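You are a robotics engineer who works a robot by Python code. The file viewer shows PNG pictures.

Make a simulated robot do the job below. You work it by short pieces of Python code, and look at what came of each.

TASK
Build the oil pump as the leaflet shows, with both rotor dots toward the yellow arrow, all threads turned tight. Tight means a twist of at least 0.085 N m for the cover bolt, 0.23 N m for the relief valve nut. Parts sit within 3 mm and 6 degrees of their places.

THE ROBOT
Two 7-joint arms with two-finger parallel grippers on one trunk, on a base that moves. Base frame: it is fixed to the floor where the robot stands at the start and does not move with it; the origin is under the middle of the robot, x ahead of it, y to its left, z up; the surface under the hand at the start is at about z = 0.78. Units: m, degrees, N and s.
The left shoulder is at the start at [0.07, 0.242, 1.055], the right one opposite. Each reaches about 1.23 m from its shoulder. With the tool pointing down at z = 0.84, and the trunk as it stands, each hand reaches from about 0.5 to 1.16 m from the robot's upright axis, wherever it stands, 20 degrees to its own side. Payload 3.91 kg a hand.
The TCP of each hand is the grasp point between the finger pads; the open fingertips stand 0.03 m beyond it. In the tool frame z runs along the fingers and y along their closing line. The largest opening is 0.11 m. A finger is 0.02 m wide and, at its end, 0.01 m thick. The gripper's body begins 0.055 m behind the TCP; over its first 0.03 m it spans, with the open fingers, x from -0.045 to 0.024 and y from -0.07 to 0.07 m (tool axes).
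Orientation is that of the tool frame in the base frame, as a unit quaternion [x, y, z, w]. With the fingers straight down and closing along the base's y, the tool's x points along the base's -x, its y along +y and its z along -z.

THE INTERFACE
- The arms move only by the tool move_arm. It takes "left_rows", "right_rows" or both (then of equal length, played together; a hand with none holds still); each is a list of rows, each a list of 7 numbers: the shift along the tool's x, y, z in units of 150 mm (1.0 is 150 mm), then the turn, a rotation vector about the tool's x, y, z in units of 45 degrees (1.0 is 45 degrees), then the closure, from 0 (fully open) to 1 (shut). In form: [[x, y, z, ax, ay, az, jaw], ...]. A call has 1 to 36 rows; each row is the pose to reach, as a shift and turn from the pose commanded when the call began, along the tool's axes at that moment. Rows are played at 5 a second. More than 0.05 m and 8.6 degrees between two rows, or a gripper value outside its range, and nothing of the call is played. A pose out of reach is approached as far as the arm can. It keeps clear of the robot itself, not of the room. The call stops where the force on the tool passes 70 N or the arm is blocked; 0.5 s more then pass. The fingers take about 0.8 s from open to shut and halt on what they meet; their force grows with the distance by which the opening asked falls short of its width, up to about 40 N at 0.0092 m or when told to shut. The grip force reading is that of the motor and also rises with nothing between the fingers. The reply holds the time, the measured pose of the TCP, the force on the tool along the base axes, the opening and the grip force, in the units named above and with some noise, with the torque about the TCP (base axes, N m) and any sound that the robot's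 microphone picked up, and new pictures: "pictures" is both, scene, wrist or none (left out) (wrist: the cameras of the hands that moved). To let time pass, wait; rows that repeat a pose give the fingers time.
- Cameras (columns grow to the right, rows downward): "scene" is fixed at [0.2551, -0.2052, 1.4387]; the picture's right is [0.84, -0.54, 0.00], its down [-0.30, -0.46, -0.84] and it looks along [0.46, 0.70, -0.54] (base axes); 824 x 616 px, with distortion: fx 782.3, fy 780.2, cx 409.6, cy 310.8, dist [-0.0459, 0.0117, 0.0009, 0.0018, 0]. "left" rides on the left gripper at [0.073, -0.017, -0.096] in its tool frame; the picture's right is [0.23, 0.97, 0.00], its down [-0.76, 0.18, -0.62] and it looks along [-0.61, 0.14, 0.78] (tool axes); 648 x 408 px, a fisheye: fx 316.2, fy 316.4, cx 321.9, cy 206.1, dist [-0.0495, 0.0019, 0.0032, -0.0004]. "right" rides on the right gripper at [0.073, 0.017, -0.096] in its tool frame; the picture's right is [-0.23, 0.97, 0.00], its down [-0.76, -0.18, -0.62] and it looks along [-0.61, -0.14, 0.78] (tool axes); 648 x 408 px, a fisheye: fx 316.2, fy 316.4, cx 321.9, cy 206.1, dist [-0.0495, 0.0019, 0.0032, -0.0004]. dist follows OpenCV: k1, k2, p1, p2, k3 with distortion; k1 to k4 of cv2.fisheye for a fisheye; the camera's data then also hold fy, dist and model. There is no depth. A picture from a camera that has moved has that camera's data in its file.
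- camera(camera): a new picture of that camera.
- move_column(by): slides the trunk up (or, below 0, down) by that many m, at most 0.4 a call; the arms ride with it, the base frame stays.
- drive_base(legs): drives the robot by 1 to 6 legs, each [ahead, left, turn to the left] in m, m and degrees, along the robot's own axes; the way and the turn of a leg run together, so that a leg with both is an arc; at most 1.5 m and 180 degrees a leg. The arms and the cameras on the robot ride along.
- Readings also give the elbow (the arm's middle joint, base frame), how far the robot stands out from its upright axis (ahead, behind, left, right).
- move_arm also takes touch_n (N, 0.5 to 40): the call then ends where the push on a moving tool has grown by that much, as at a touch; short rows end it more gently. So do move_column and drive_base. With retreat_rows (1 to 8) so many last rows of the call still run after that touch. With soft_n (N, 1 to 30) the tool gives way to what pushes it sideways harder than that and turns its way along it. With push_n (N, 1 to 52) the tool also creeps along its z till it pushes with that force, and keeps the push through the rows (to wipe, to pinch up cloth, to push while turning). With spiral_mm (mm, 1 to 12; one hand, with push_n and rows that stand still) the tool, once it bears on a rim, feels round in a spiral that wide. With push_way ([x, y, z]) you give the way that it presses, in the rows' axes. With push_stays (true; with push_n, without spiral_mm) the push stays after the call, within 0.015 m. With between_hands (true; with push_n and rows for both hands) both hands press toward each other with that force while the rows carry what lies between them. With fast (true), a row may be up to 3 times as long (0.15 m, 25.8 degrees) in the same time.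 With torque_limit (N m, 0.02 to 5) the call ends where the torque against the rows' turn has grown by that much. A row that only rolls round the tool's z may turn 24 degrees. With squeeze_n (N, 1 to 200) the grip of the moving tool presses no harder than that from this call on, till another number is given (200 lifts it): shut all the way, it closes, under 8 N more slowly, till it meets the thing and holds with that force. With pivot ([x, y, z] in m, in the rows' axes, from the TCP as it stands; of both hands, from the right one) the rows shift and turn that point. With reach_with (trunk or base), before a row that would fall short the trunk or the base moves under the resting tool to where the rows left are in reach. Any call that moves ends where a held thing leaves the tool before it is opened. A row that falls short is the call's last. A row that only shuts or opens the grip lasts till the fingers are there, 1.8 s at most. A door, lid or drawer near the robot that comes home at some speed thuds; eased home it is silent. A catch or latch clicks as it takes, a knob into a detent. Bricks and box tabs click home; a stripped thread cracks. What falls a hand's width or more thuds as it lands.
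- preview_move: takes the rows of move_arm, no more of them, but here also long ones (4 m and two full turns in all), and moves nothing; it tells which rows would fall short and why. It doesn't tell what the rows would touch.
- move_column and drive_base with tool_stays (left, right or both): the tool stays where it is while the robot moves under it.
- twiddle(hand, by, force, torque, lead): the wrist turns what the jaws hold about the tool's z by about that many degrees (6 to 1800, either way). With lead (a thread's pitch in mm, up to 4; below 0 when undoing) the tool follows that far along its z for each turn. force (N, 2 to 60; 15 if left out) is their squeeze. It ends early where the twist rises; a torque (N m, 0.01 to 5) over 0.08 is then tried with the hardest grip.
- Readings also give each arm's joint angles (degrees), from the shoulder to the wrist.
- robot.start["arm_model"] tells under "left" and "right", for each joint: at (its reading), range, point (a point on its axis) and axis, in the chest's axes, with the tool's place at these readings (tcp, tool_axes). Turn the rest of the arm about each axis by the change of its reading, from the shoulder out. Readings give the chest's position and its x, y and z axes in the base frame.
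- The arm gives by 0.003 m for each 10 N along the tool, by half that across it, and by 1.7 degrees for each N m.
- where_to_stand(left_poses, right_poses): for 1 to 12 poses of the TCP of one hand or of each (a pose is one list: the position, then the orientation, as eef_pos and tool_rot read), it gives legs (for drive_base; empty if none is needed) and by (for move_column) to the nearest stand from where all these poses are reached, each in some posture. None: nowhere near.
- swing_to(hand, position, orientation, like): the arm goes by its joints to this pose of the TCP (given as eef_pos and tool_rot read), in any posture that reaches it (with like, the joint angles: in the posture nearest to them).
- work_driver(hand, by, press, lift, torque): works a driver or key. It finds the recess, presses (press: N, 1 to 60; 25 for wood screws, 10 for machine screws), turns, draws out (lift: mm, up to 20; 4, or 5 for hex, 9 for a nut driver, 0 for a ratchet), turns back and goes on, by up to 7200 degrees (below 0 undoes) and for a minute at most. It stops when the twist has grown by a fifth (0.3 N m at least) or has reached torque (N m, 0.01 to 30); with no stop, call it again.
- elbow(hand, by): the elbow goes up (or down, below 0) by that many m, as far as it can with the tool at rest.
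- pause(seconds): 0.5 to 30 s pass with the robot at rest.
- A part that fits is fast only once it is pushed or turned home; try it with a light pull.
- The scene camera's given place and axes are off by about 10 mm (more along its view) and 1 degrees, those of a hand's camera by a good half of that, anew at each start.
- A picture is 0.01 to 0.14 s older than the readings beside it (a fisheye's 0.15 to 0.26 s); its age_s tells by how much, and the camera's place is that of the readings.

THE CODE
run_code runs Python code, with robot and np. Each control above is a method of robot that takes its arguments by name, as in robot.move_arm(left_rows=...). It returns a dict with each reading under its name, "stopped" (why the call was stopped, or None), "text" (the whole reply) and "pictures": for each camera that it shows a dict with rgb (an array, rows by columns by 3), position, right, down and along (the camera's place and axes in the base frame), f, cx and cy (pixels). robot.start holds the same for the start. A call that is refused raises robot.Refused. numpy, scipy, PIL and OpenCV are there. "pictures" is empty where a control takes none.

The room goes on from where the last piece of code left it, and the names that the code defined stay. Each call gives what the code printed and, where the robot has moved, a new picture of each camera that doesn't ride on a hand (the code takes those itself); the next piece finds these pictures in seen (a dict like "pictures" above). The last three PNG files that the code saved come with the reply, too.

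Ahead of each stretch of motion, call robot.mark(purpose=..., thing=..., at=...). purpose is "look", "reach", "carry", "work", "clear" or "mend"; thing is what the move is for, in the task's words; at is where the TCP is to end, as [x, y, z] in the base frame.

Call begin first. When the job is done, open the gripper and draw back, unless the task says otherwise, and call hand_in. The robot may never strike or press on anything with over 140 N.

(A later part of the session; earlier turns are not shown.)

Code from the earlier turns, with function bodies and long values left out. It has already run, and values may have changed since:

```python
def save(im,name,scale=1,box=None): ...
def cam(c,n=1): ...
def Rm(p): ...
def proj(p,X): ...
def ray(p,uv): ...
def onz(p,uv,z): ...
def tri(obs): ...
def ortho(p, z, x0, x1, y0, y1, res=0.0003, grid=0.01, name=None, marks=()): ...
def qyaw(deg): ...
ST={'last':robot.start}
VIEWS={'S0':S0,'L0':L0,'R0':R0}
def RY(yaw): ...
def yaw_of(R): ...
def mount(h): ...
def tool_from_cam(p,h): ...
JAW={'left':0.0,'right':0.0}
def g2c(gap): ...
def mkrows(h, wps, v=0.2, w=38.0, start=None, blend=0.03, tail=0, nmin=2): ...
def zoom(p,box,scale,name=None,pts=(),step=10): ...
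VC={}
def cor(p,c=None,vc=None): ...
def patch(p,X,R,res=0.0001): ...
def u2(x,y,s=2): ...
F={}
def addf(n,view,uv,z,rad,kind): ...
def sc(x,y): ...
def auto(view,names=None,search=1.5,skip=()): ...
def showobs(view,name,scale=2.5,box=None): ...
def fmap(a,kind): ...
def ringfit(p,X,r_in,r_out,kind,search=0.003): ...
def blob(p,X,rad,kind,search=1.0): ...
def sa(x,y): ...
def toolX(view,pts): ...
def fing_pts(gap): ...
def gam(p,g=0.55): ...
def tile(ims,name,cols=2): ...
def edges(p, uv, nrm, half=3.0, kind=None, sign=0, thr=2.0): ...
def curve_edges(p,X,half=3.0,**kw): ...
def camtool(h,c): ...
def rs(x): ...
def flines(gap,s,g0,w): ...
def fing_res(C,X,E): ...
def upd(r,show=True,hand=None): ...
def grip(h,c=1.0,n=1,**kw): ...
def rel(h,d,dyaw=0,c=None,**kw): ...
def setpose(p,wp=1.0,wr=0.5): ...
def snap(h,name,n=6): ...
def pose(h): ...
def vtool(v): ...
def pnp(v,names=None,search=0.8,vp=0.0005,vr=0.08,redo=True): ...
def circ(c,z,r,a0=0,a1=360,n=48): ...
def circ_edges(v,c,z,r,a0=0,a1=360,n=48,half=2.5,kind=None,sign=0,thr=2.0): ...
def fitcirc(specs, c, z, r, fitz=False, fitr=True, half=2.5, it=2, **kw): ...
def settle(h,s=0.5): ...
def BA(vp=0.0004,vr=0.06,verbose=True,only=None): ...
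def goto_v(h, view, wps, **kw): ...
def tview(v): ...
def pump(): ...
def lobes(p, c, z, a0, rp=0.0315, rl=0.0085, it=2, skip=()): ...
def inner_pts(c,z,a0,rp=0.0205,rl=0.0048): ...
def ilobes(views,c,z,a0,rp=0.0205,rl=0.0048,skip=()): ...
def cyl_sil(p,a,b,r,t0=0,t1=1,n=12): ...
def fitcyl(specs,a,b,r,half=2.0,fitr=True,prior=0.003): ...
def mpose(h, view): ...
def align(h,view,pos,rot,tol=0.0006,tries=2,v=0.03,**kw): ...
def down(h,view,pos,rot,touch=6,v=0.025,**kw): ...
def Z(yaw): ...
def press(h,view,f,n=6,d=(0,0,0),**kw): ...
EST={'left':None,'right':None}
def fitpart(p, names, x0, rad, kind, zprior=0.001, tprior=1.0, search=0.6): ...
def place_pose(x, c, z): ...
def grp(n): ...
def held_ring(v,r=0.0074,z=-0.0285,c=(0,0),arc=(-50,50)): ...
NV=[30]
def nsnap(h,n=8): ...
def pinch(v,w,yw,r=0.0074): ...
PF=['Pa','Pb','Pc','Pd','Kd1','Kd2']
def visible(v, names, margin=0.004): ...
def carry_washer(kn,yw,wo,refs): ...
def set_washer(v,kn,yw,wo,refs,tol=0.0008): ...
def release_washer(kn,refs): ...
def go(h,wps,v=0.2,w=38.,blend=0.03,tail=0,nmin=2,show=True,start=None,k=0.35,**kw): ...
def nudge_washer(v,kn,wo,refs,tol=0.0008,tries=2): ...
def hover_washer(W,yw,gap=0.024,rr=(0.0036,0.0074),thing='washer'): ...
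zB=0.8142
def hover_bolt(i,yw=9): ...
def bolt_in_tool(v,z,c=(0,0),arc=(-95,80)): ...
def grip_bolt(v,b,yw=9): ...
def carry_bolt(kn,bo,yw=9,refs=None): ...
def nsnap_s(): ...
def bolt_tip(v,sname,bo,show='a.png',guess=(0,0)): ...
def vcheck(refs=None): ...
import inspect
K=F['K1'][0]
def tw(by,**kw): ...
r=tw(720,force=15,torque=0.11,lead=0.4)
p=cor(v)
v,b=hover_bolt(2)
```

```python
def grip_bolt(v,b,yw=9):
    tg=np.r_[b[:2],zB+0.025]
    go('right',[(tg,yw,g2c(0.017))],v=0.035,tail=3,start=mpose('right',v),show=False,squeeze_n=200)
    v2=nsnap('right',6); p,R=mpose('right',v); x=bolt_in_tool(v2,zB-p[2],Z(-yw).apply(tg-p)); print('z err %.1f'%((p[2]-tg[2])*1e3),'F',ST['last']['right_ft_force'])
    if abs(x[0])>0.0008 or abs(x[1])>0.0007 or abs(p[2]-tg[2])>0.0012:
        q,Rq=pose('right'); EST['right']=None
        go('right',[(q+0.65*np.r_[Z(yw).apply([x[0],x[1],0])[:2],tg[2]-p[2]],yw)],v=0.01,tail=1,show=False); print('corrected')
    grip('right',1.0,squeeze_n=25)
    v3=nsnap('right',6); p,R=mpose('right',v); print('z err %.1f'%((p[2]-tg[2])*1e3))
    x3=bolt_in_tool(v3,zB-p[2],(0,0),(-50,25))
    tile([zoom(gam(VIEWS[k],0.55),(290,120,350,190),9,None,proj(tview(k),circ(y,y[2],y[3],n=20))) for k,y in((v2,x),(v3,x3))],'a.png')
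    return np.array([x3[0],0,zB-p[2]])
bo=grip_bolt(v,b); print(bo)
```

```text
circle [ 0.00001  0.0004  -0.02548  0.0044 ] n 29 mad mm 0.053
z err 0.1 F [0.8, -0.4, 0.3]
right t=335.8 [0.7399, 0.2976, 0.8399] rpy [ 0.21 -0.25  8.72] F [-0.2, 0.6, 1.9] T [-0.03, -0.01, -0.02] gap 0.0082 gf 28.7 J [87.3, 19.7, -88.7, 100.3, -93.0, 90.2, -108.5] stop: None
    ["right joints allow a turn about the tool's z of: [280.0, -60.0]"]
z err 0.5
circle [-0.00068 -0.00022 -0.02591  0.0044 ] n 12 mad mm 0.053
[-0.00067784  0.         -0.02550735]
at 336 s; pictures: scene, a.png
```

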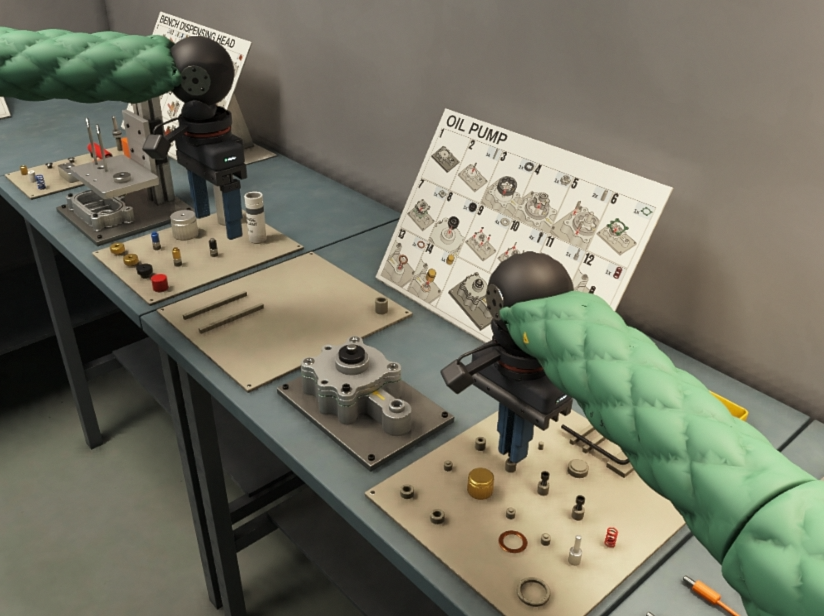

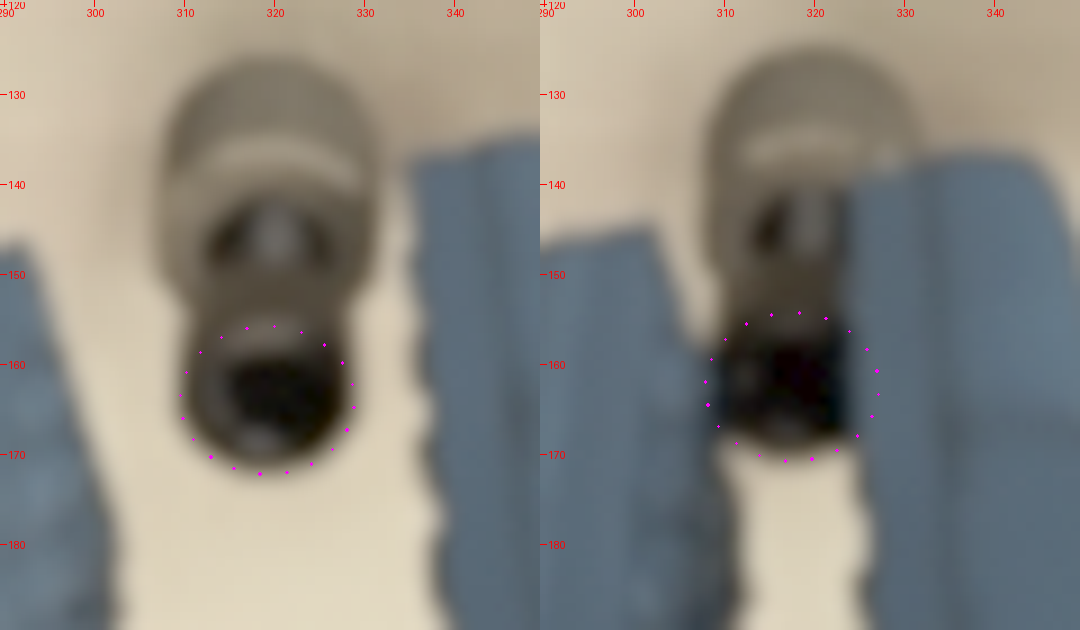

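```python
KN='K3'
v=carry_bolt(KN,bo); sN='S%d'%NV[0]
d=bolt_tip(v,sN,bo,'b.png')
```

```text
settled right [0.6788 0.5657 0.8964] [ 0.01 -0.01  9.34] F [0.4, 0.2, 0.0] T [0.02, -0.02, -0.01] gap 0.0082 27.8
R71 pnp [0.72 0.58 0.74] [ 0.03 -0.01 -0.03] {'Pa': 0.4, 'Pc': 0.2, 'Pd': 0.1, 'Kd2': 0.3, 'cu': 0.4} tool [0.6795 0.5663 0.8971] [ 0.03 -0.02  9.31]
off mm [-0.7 -1.1  0.6]
tip lean mm [0.  0.2] score 163.3
at 340 s; pictures: scene, a.png, b.png
```

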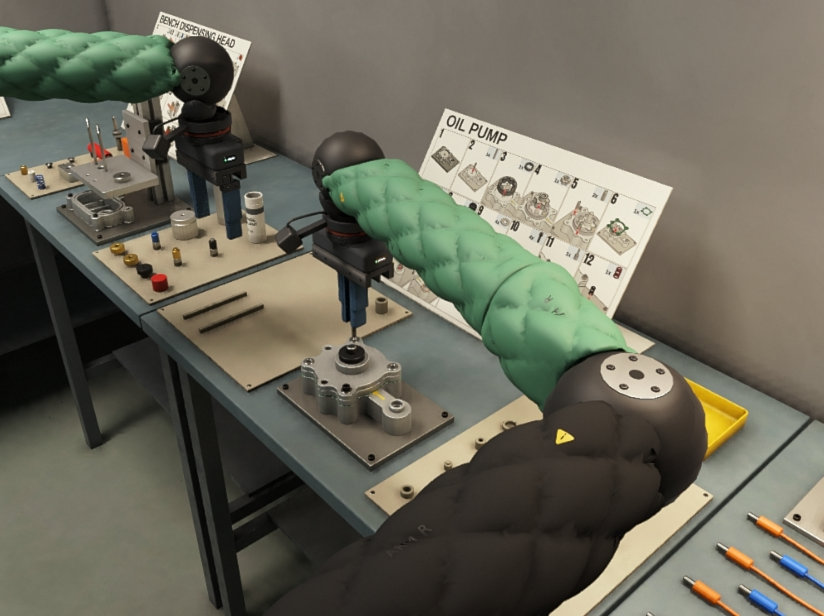

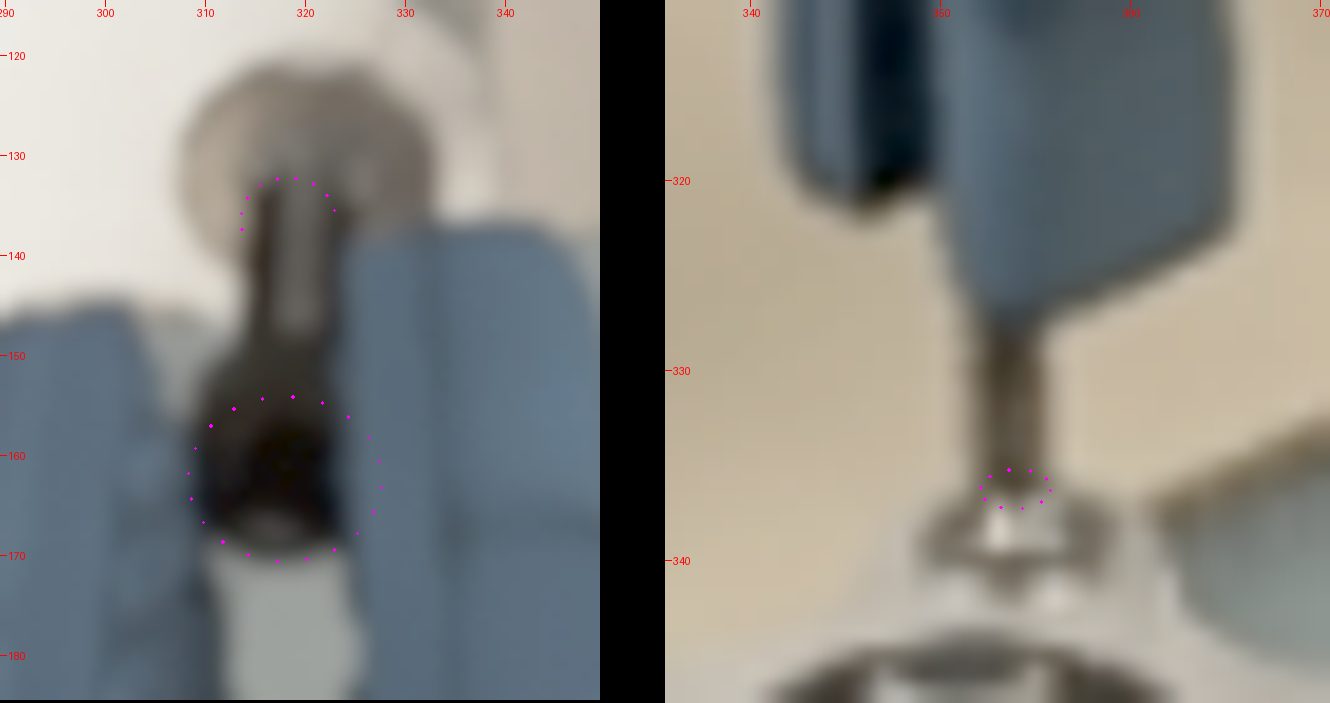

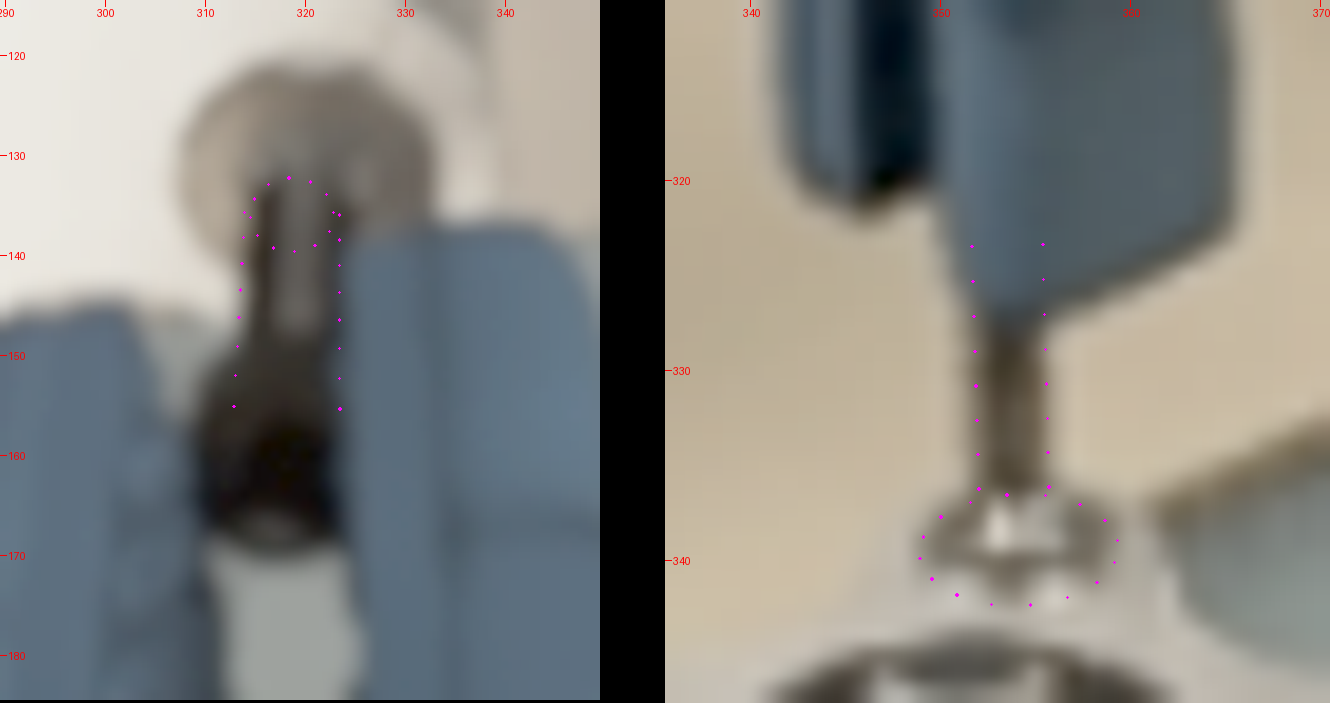

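```python
K=F[KN][0]
tg=np.r_[K[:2]-Z(9).apply(bo+d*[1,1,0])[:2],0.8695]
p=down('right',v,tg,9,touch=3,v=0.02)
v2=vcheck(); t,R=vtool(v2); print('head z',t[2]+bo[2],'off',np.round((t-tg)*1e3,1))
zoom(gam(VIEWS[v2],0.55),(285,110,355,190),9,'a.png',proj(cor(v2),circ(K,0.838,0.0074,n=20)))
```

```text
down to [0.6802 0.5676 0.8742] [ 0.25 -0.09  9.25] F [0.6, 4.3, -4.0] T [0.08, -0.03, 0.02] gap 0.0083 | stopped in row 8 (right hand): the force on the tool changed by as much as  []
R73 pnp [-0.22  0.34  0.48] [-0.07  0.04  0.05] {'Pa': 0.5, 'Pc': 0.2, 'Pd': 0.2, 'Kd2': 0.2} tool [0.6792 0.5673 0.8739] [ 0.17 -0.02  9.32]
head z 0.8483844770426857 off [-1.1  0.1  4.4]
at 342 s; pictures: scene, a.png
```

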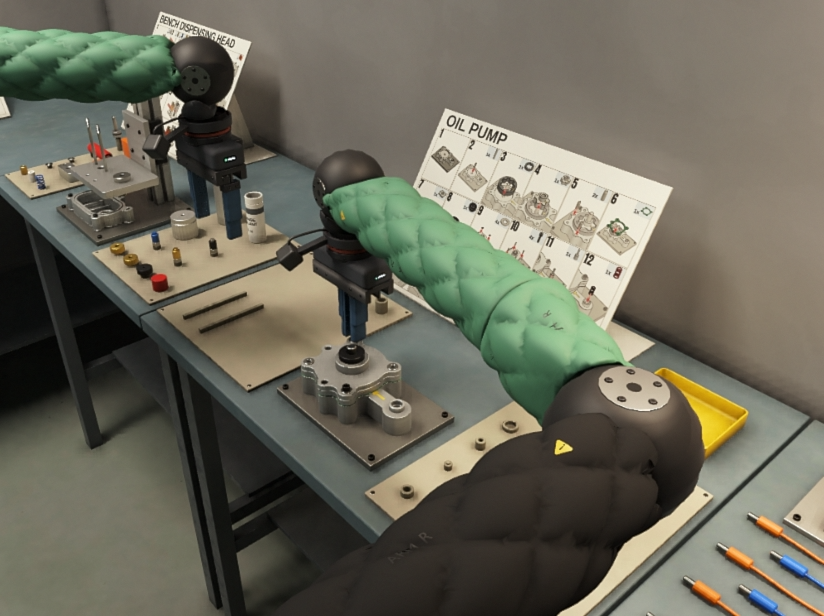

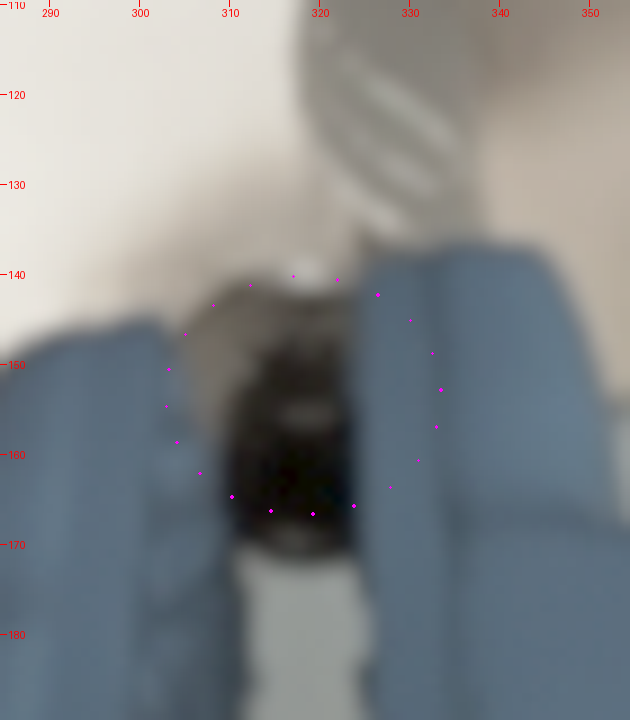

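```python
robot.mark(purpose='work',thing='cover bolt',at=[K[0],K[1],0.870])
r=tw(1800,force=15,torque=0.125,lead=0.8)
def headpic(zh=0.843):
    v=nsnap('right',6); VC[v]=np.zeros(6)
    try: pnp(v,visible(v,PF+['cu']),vp=0.001)
    except Exception as e: VC[v]=np.zeros(6)
    p=cor(v)
    tile([zoom(gam(VIEWS[v],0.55),(285,110,355,190),9,None,[]),zoom(gam(VIEWS[v],0.55),(285,110,355,190),9,None,np.r_[proj(p,circ(K,zh,0.0044,n=20)),proj(p,circ(K,0.838,0.0074,n=20))])],'a.png'); return v
v=headpic()
```

```text
t 403.2 pos [0.6796, 0.5675, 0.8733] [  0.4  -0.  118. ] F [-0.1, 1.1, -0.1] T [-0.03, 0.02, 0.03] gap 0.0157 stopped None
['fingers rolled: 1150.0', 'strokes: 7']
R74 pnp [ 0.44  0.72 -0.26] [ 0.01 -0.01 -0.01] {'Kd1': 0.0} tool [0.6799 0.5682 0.8733] [  0.4   -0.01 117.96]
at 403 s; pictures: scene, a.png
```

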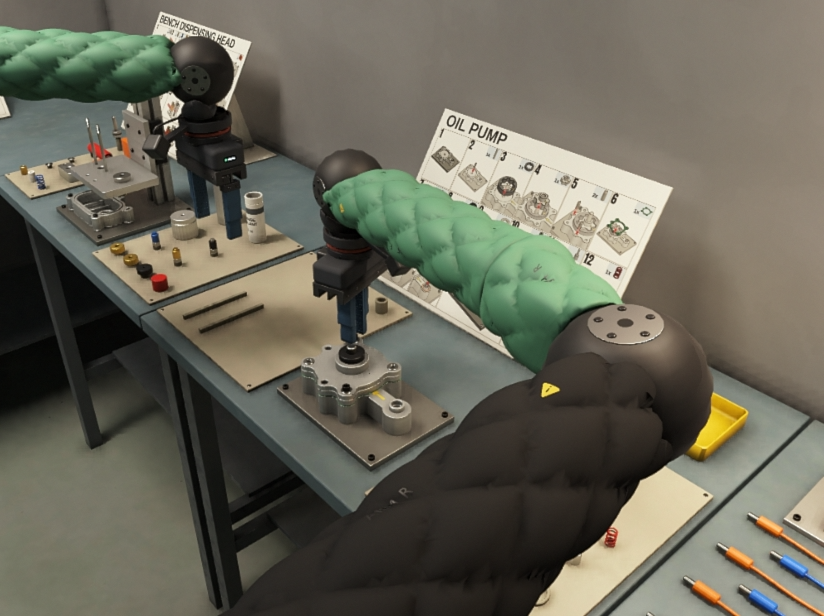

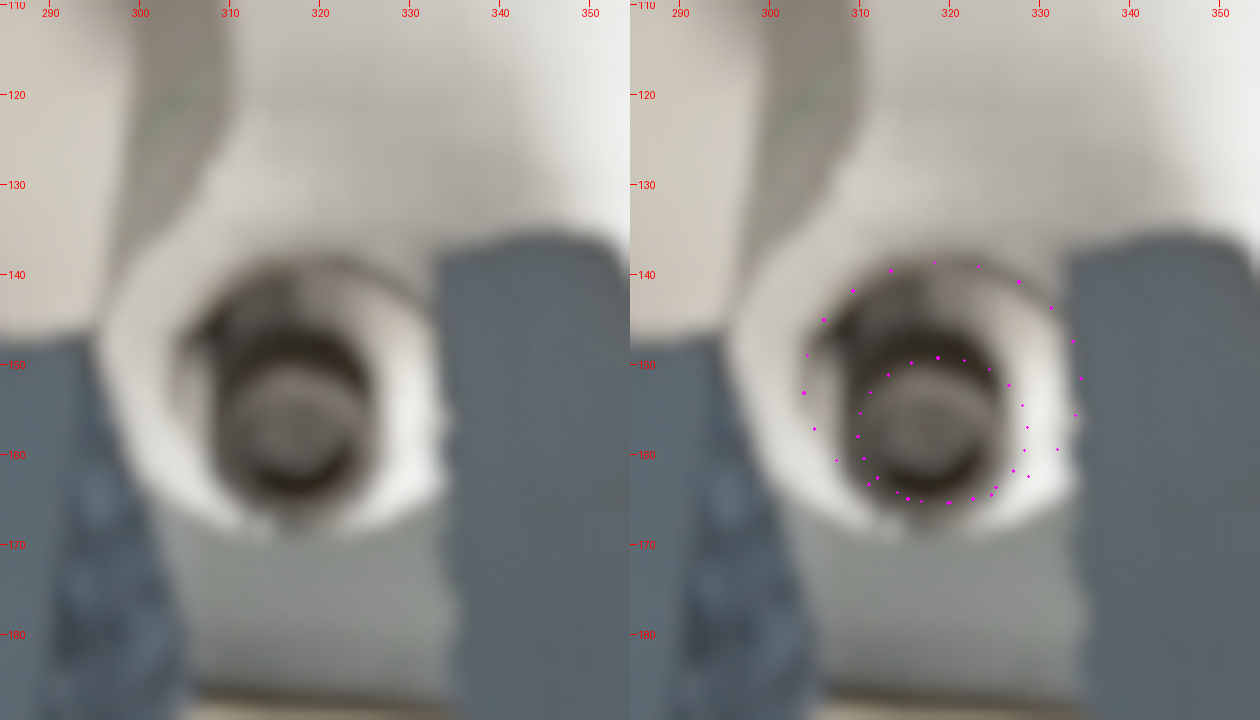

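```python
def nudge(d,n=2):
    p,R=pose('right'); row=[float(x) for x in R.inv().apply(d)/0.15]+[0,0,0,JAW['right']]
    r=upd(robot.move_arm(right_rows=[row]*n),False); EST['right']=None; print('nudged to',r['right_eef_pos'],r['right_finger_gap'],r['right_ft_force'])
    return r
r=nudge([0,0,-0.0025])
if r['right_eef_pos'][2]>0.8688:
    r=tw(900,force=15,torque=0.125,lead=0.8)
    v=headpic()
```

```text
nudged to [0.6787, 0.567, 0.8706] 0.0157 [-0.1, 0.1, -0.6]
t 468.4 pos [0.6806, 0.5667, 0.87] [  0.3  -0.3 117.6] F [-0.2, -0.6, -0.5] T [0.01, 0.0, 0.05] gap 0.0156 stopped None
['fingers rolled: 900.0', 'strokes: 7']
R75 pnp [ 0.94  0.57 -0.65] [ 0.01 -0.02 -0.01] {'Kd1': 0.1} tool [0.6816 0.5672 0.8693] [  0.35  -0.37 117.66]
at 468 s; pictures: scene, a.png
```

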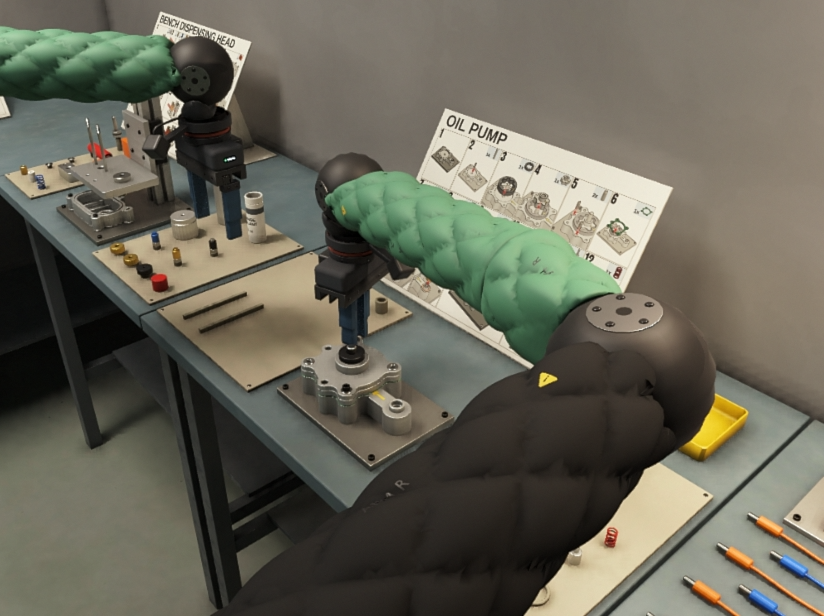

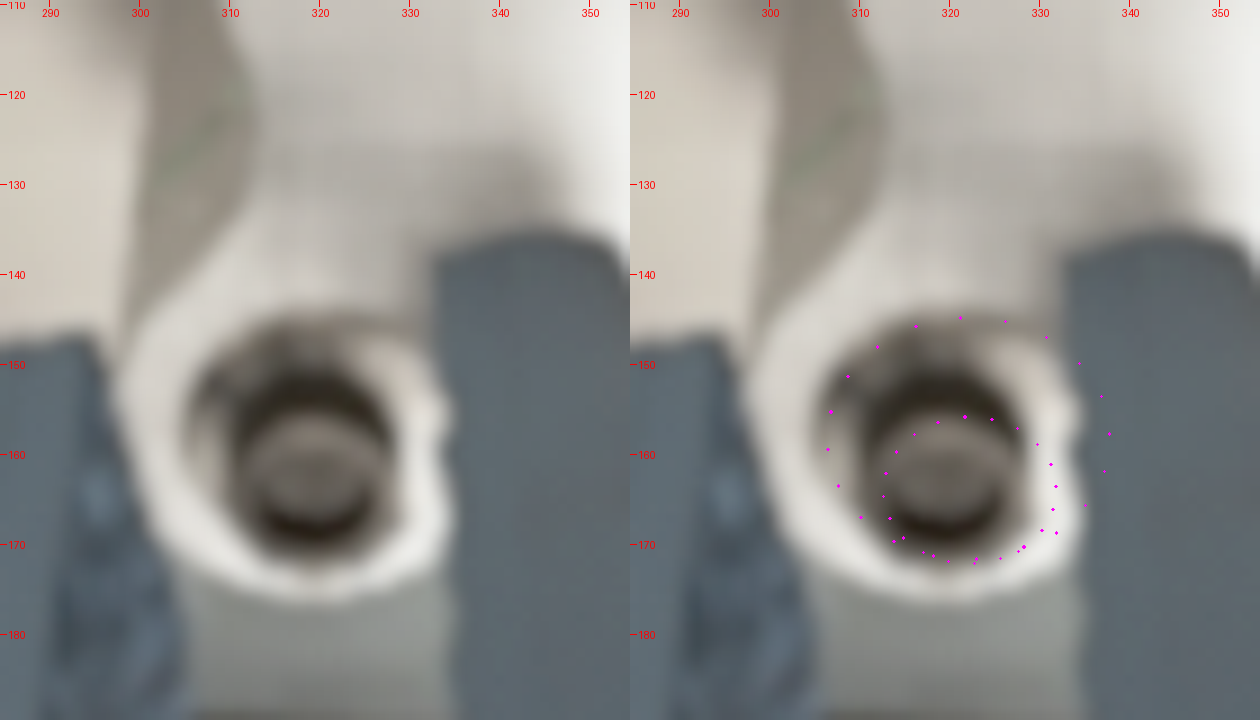

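```python
r=tw(540,force=20,torque=0.125,lead=0.4)
v=headpic()
```

```text
t 528.5 pos [0.6816, 0.5674, 0.8692] [ 0.4  0.9 21.2] F [1.0, 0.4, 0.5] T [0.03, 0.03, 0.0] gap 0.0156 stopped the twist at the wrist rose to the torque asked for
['fingers rolled: 446.0', 'strokes: 8', 'stopped: the twist at the wrist rose to the torque asked for']
R76 pnp [-0.5   0.23  0.53] [-0.01 -0.   -0.  ] {'Pd': 0.1, 'Kd2': 0.0} tool [0.6809 0.5677 0.87  ] [ 0.38  0.79 21.23]
at 529 s; pictures: scene, a.png
```

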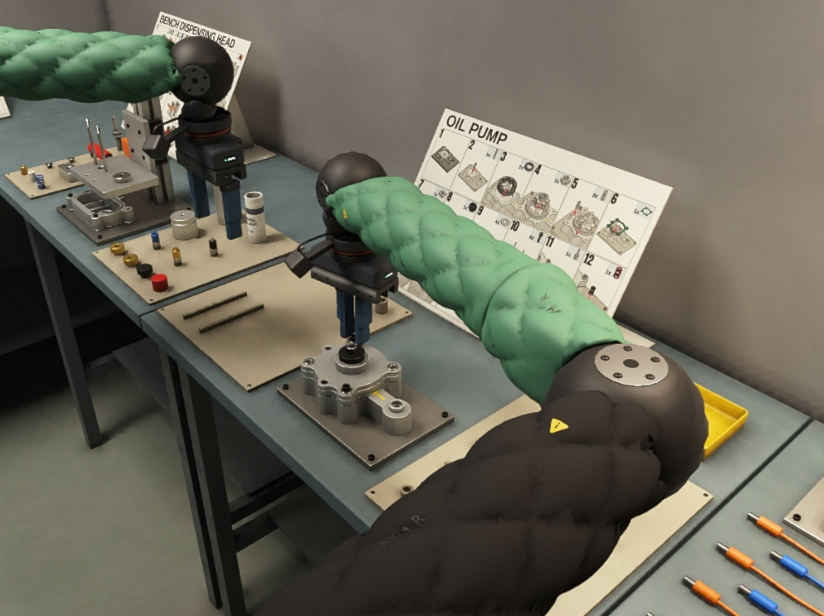

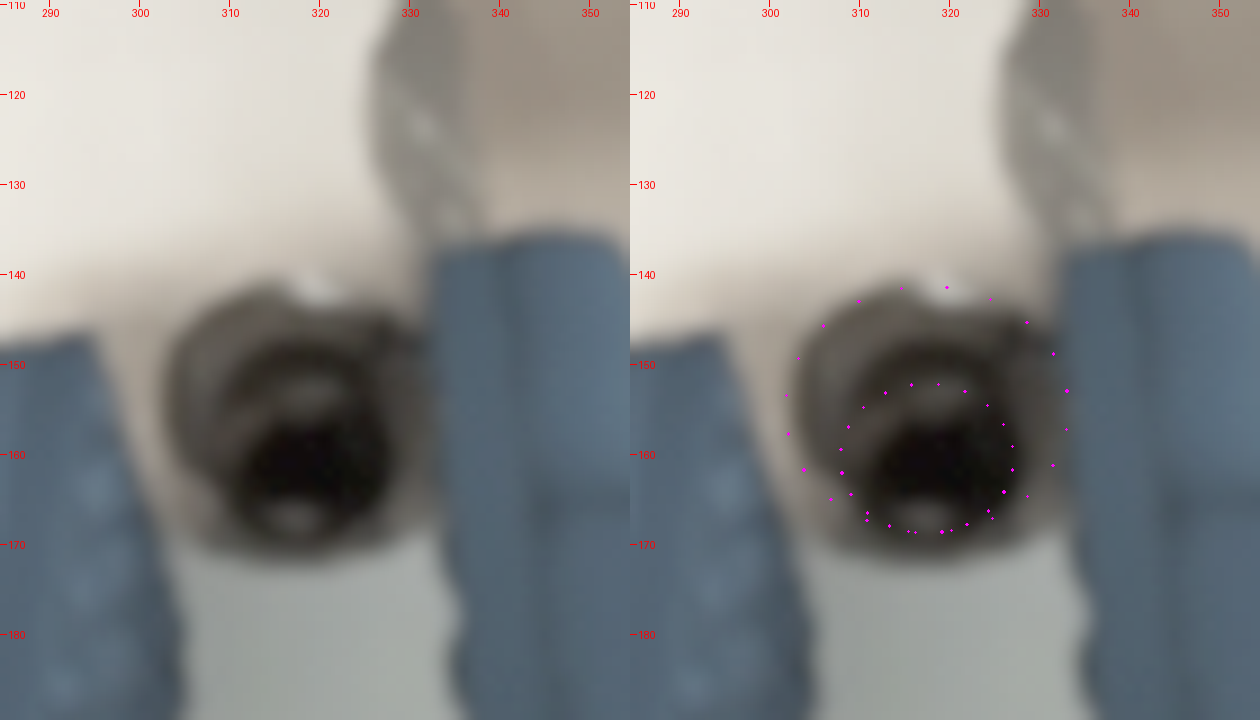

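```python
v,b=hover_bolt(1)
print(b, mpose('right',v)[0])
```

```text
settled right [0.7472 0.2496 0.8528] [-0.07 -0.32  9.05] F [0.6, -0.1, 0.8] T [0.03, -0.01, 0.0] gap 0.0208 0.1
R77 pnp [-0.39  0.48  0.35] [0.03 0.01 0.02] {'Pd': 0.1} tool [0.7468 0.2501 0.8532] [-0.04 -0.32  9.07]
circle [0.74765 0.24898 0.8138  0.0044 ] n 30 mad mm 0.046
from map [ 0.7 -0.5]
[0.74764831 0.2489825  0.8138     0.00440003] [0.7467679  0.25014894 0.8531668 ]
at 532 s; pictures: scene, a.png
```

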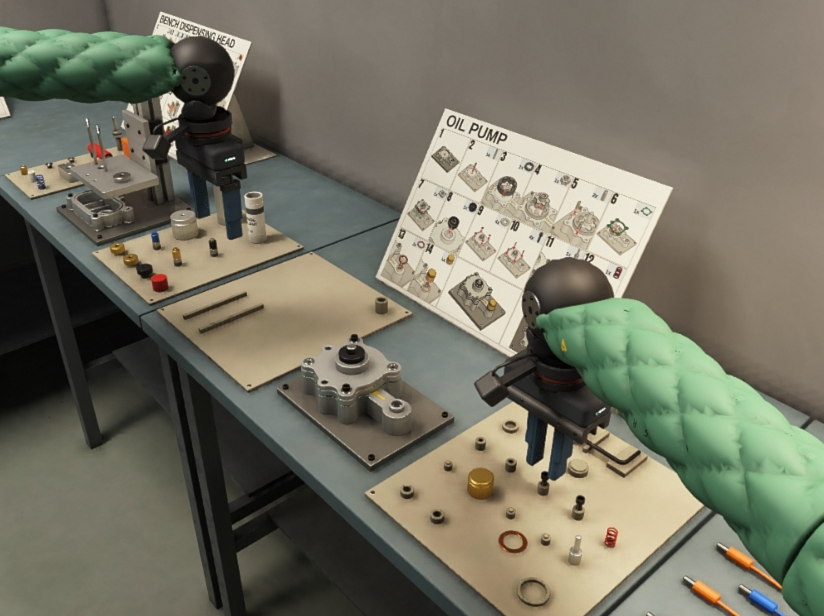

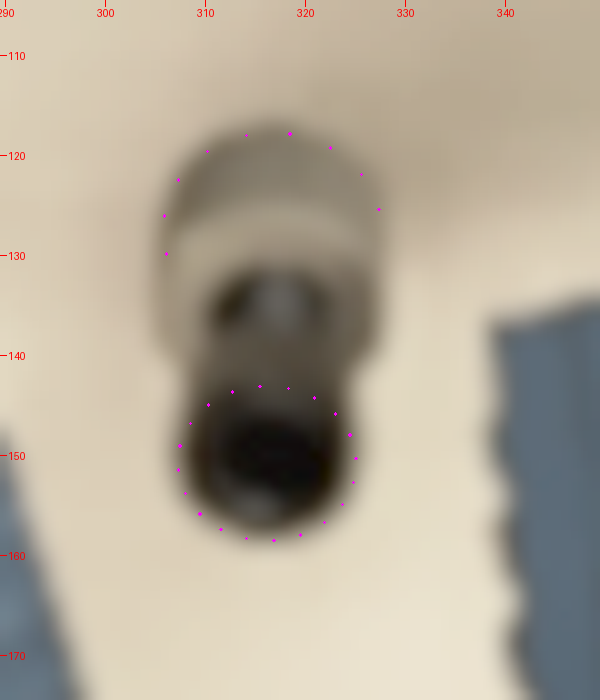

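```python
src=inspect.getsource(grip_bolt).replace('zB+0.025]','zB+0.0245]'); exec(src)
bo=grip_bolt(v,b); print(bo)
```

```text
circle [ 0.00018 -0.00023 -0.0255   0.0044 ] n 29 mad mm 0.055
z err 0.6 F [-0.3, 0.6, -0.6]
right t=534.5 [0.747, 0.2495, 0.8383] rpy [-0.24 -0.1   9.06] F [1.1, 0.7, 0.6] T [-0.03, 0.05, -0.01] gap 0.0084 gf 26.6 J [90.6, 24.2, -92.9, 102.3, -90.6, 87.2, -111.1] stop: None
    ["right joints allow a turn about the tool's z of: [280.0, -60.0]"]
z err 0.1
circle [-0.00033 -0.00013 -0.02497  0.0044 ] n 12 mad mm 0.061
[-0.00033075  0.         -0.02456867]
at 535 s; pictures: scene, a.png
```

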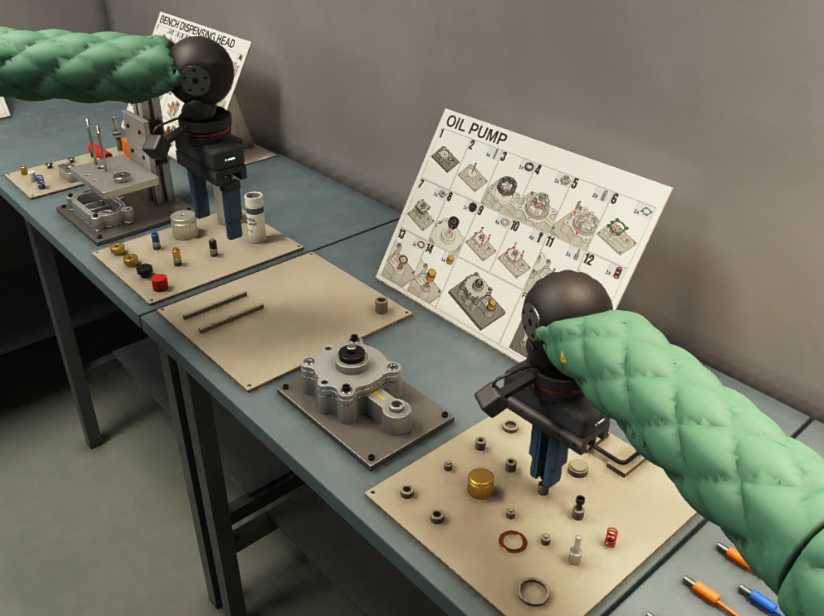

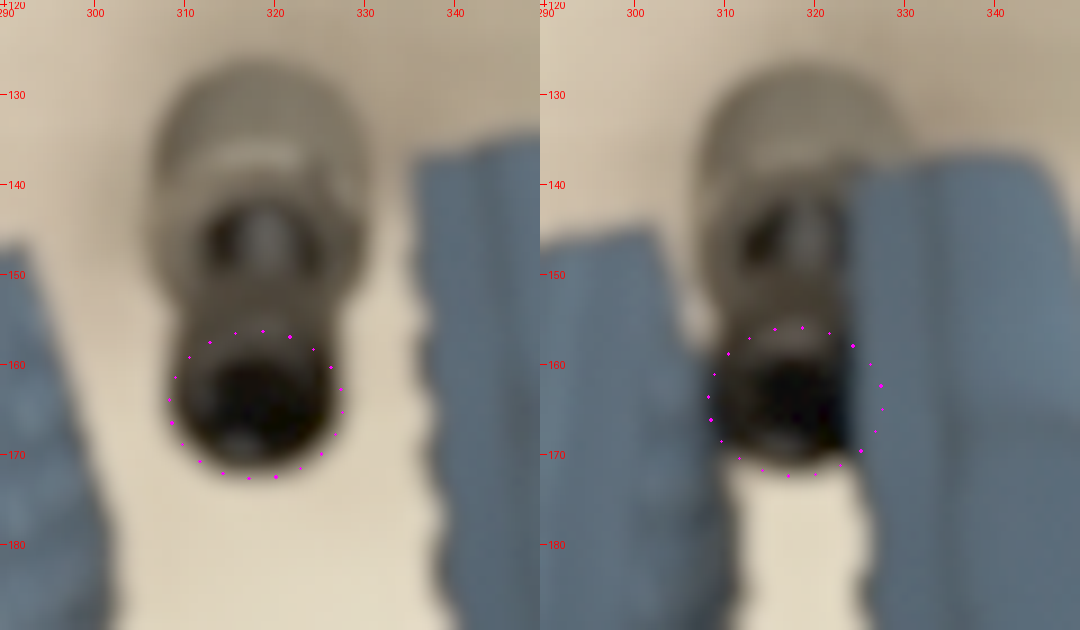

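```python
KN='K2'
v=carry_bolt(KN,bo); sN='S%d'%NV[0]
d=bolt_tip(v,sN,bo,'b.png')
```

```text
settled right [0.605  0.5555 0.897 ] [-0.04 -0.31  9.06] F [0.8, 0.1, -0.4] T [0.0, 0.02, -0.02] gap 0.0084 26.7
R80 pnp [-0.96  0.45 -1.52] [-0.02  0.01 -0.  ] {'Pa': 0.3, 'Pb': 0.2, 'Pd': 0.1, 'Kd1': 1.0, 'cu': 0.1} tool [0.6041 0.5559 0.8954] [-0.06 -0.3   9.05]
off mm [-0.9  0.3 -0.2]
tip lean mm [ 0.  -0.2] score 201.5
at 539 s; pictures: scene, a.png, b.png
```

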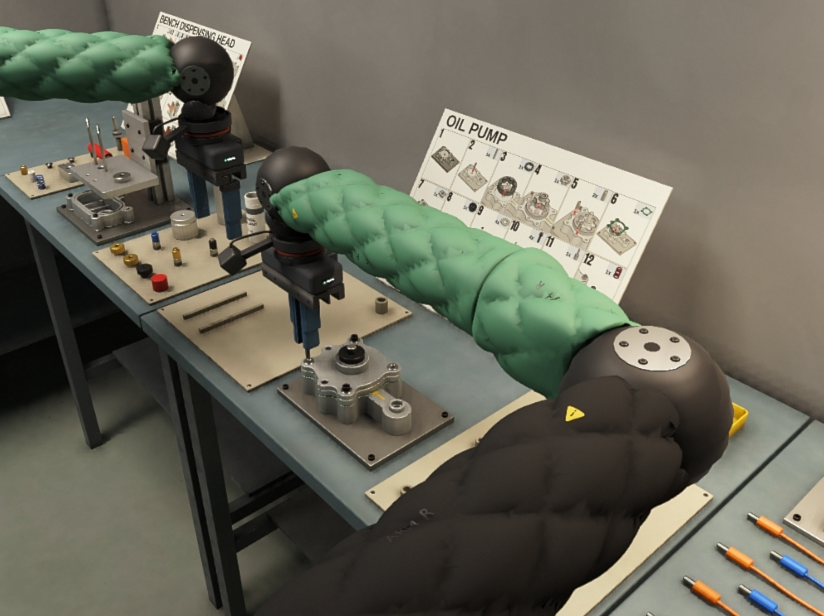

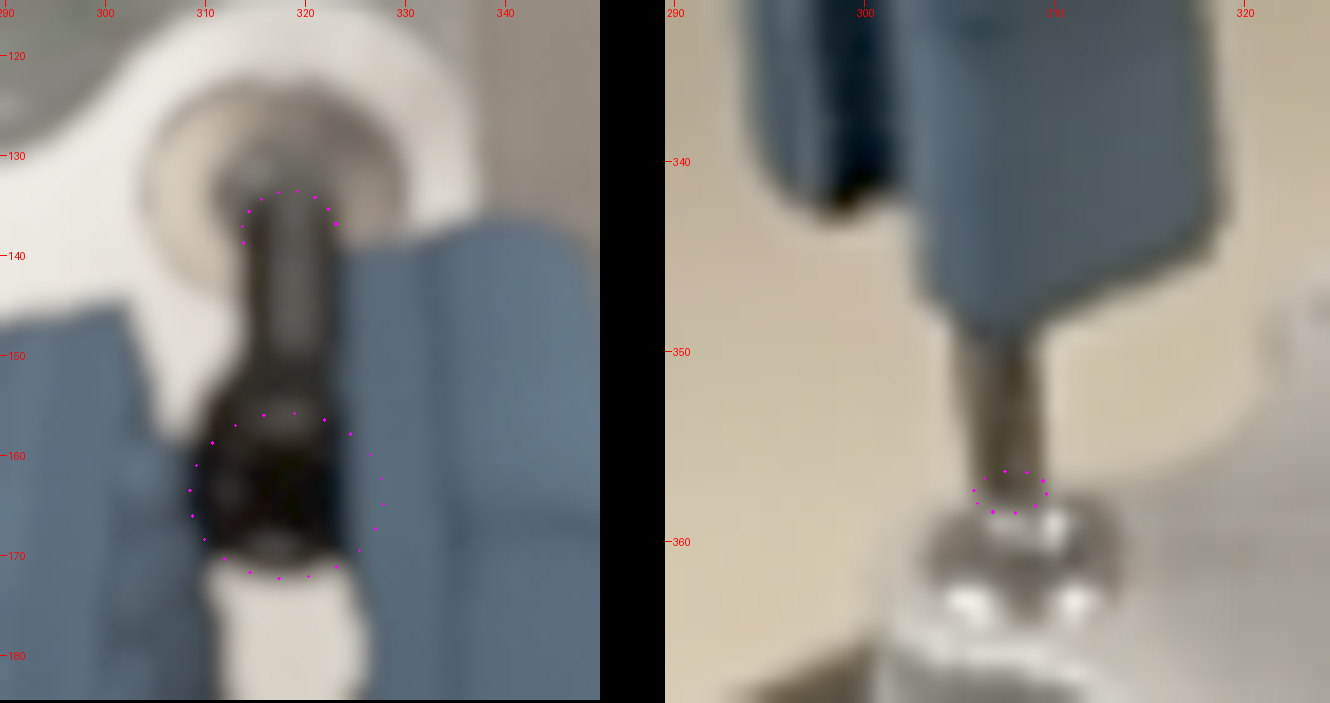

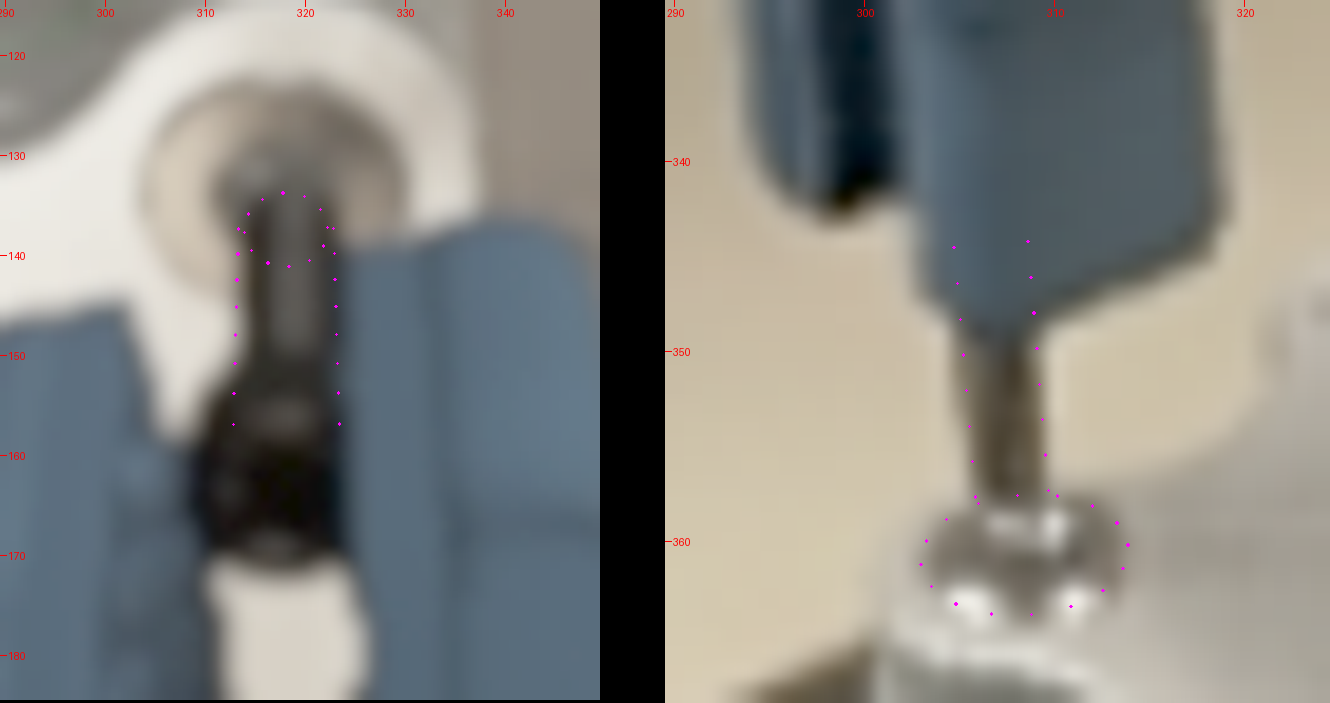

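```python
K=F[KN][0]
tg=np.r_[K[:2]-Z(9).apply(bo+d*[1,1,0])[:2],0.8690]
p=down('right',v,tg,9,touch=4,v=0.02)
v2=vcheck(); t,R=vtool(v2); print('head z',t[2]+bo[2],'off',np.round((t-tg)*1e3,1), ST['last']['right_eef_pos'])
zoom(gam(VIEWS[v2],0.55),(285,110,355,190),9,'a.png',proj(cor(v2),circ(K,0.838,0.0074,n=20)))
```

```text
down to [0.6034 0.5559 0.8713] [ 0.28 -0.21  9.01] F [0.6, 3.5, -0.1] T [0.09, -0.01, -0.03] gap 0.0084 | stopped in row 9 (right hand): the force on the tool changed by as much as  []
R82 pnp [ 0.63  0.12 -1.02] [-0.06 -0.02  0.01] {'Pa': 0.4, 'Pb': 0.3, 'Kd1': 0.8, 'cu': 0.0} tool [0.605  0.5555 0.8718] [ 0.24 -0.23  9.03]
head z 0.8472798516647908 off [ 0.2 -0.3  2.8] [0.6042, 0.5556, 0.8729]
at 541 s; pictures: scene, a.png
```

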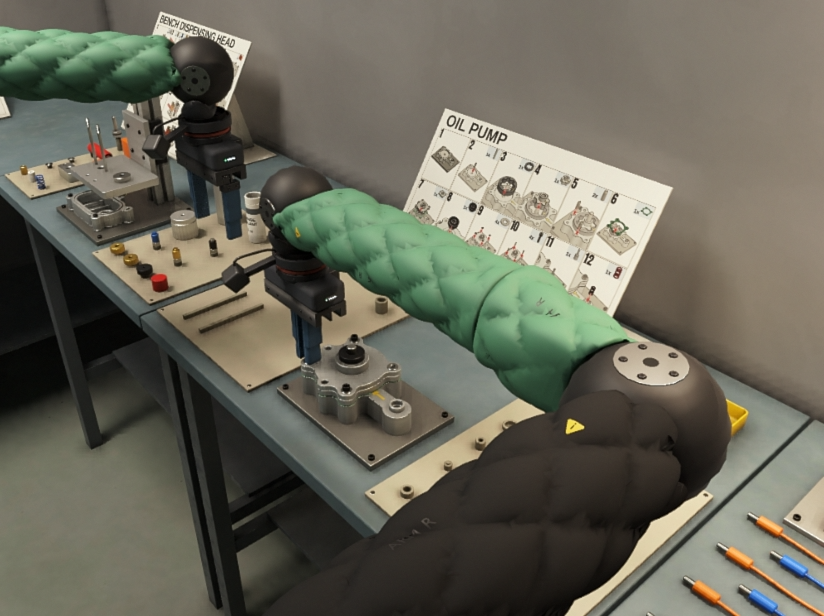

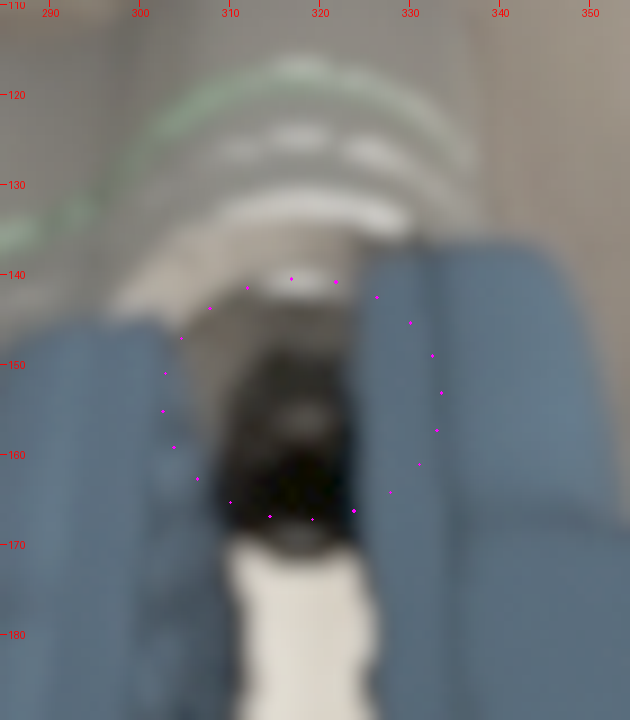

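```python
robot.mark(purpose='work',thing='cover bolt',at=[K[0],K[1],0.869])
r=tw(1800,force=15,torque=0.11,lead=0.8)
v=headpic()
```

```text
t 606.3 pos [0.6056, 0.5552, 0.8688] [  0.1  -0.7 108.6] F [-0.3, -0.3, 0.1] T [0.0, 0.05, -0.03] gap 0.0156 stopped None
['fingers rolled: 1340.0', 'strokes: 8']
R83 pnp [-0.07  0.72  0.16] [ 0.01  0.   -0.  ] {'Kd1': 0.0} tool [0.6053 0.5557 0.869 ] [  0.05  -0.69 108.66]
at 606 s; pictures: scene, a.png
```

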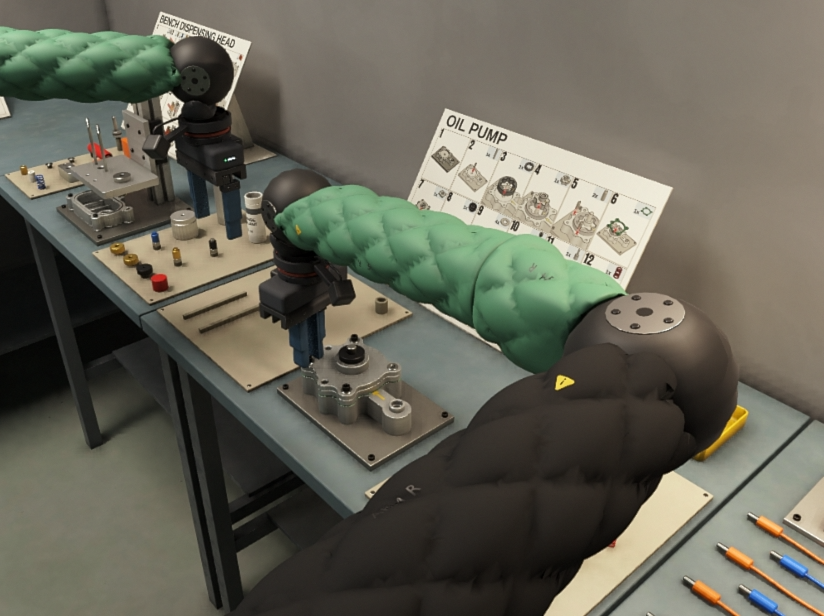

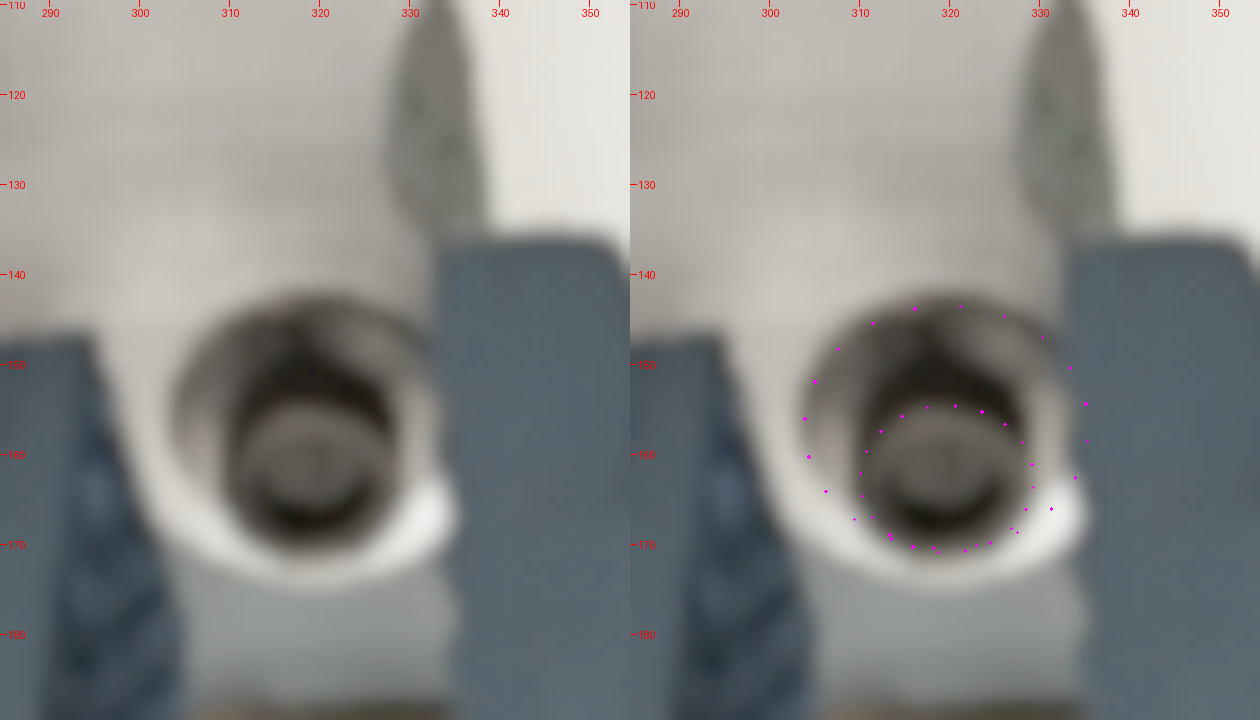

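```python
r=tw(900,force=15,torque=0.11,lead=0.1)
v=headpic()
```

```text
t 679.1 pos [0.6047, 0.5558, 0.8713] [ -0.1   0.5 -81.7] F [-0.4, 0.8, -0.3] T [-0.03, -0.01, 0.0] gap 0.0158 stopped the twist at the wrist rose to the torque asked for
['fingers rolled: 606.0', 'strokes: 10', 'stopped: the twist at the wrist rose to the torque asked for']
R84 pnp [-0.35 -0.14 -0.27] [-0.03 -0.02 -0.01] {'Pb': 0.3, 'Pc': 0.3, 'Kd2': 1.5} tool [0.6043 0.5554 0.871 ] [ -0.21   0.47 -81.76]
at 679 s; pictures: scene, a.png
```

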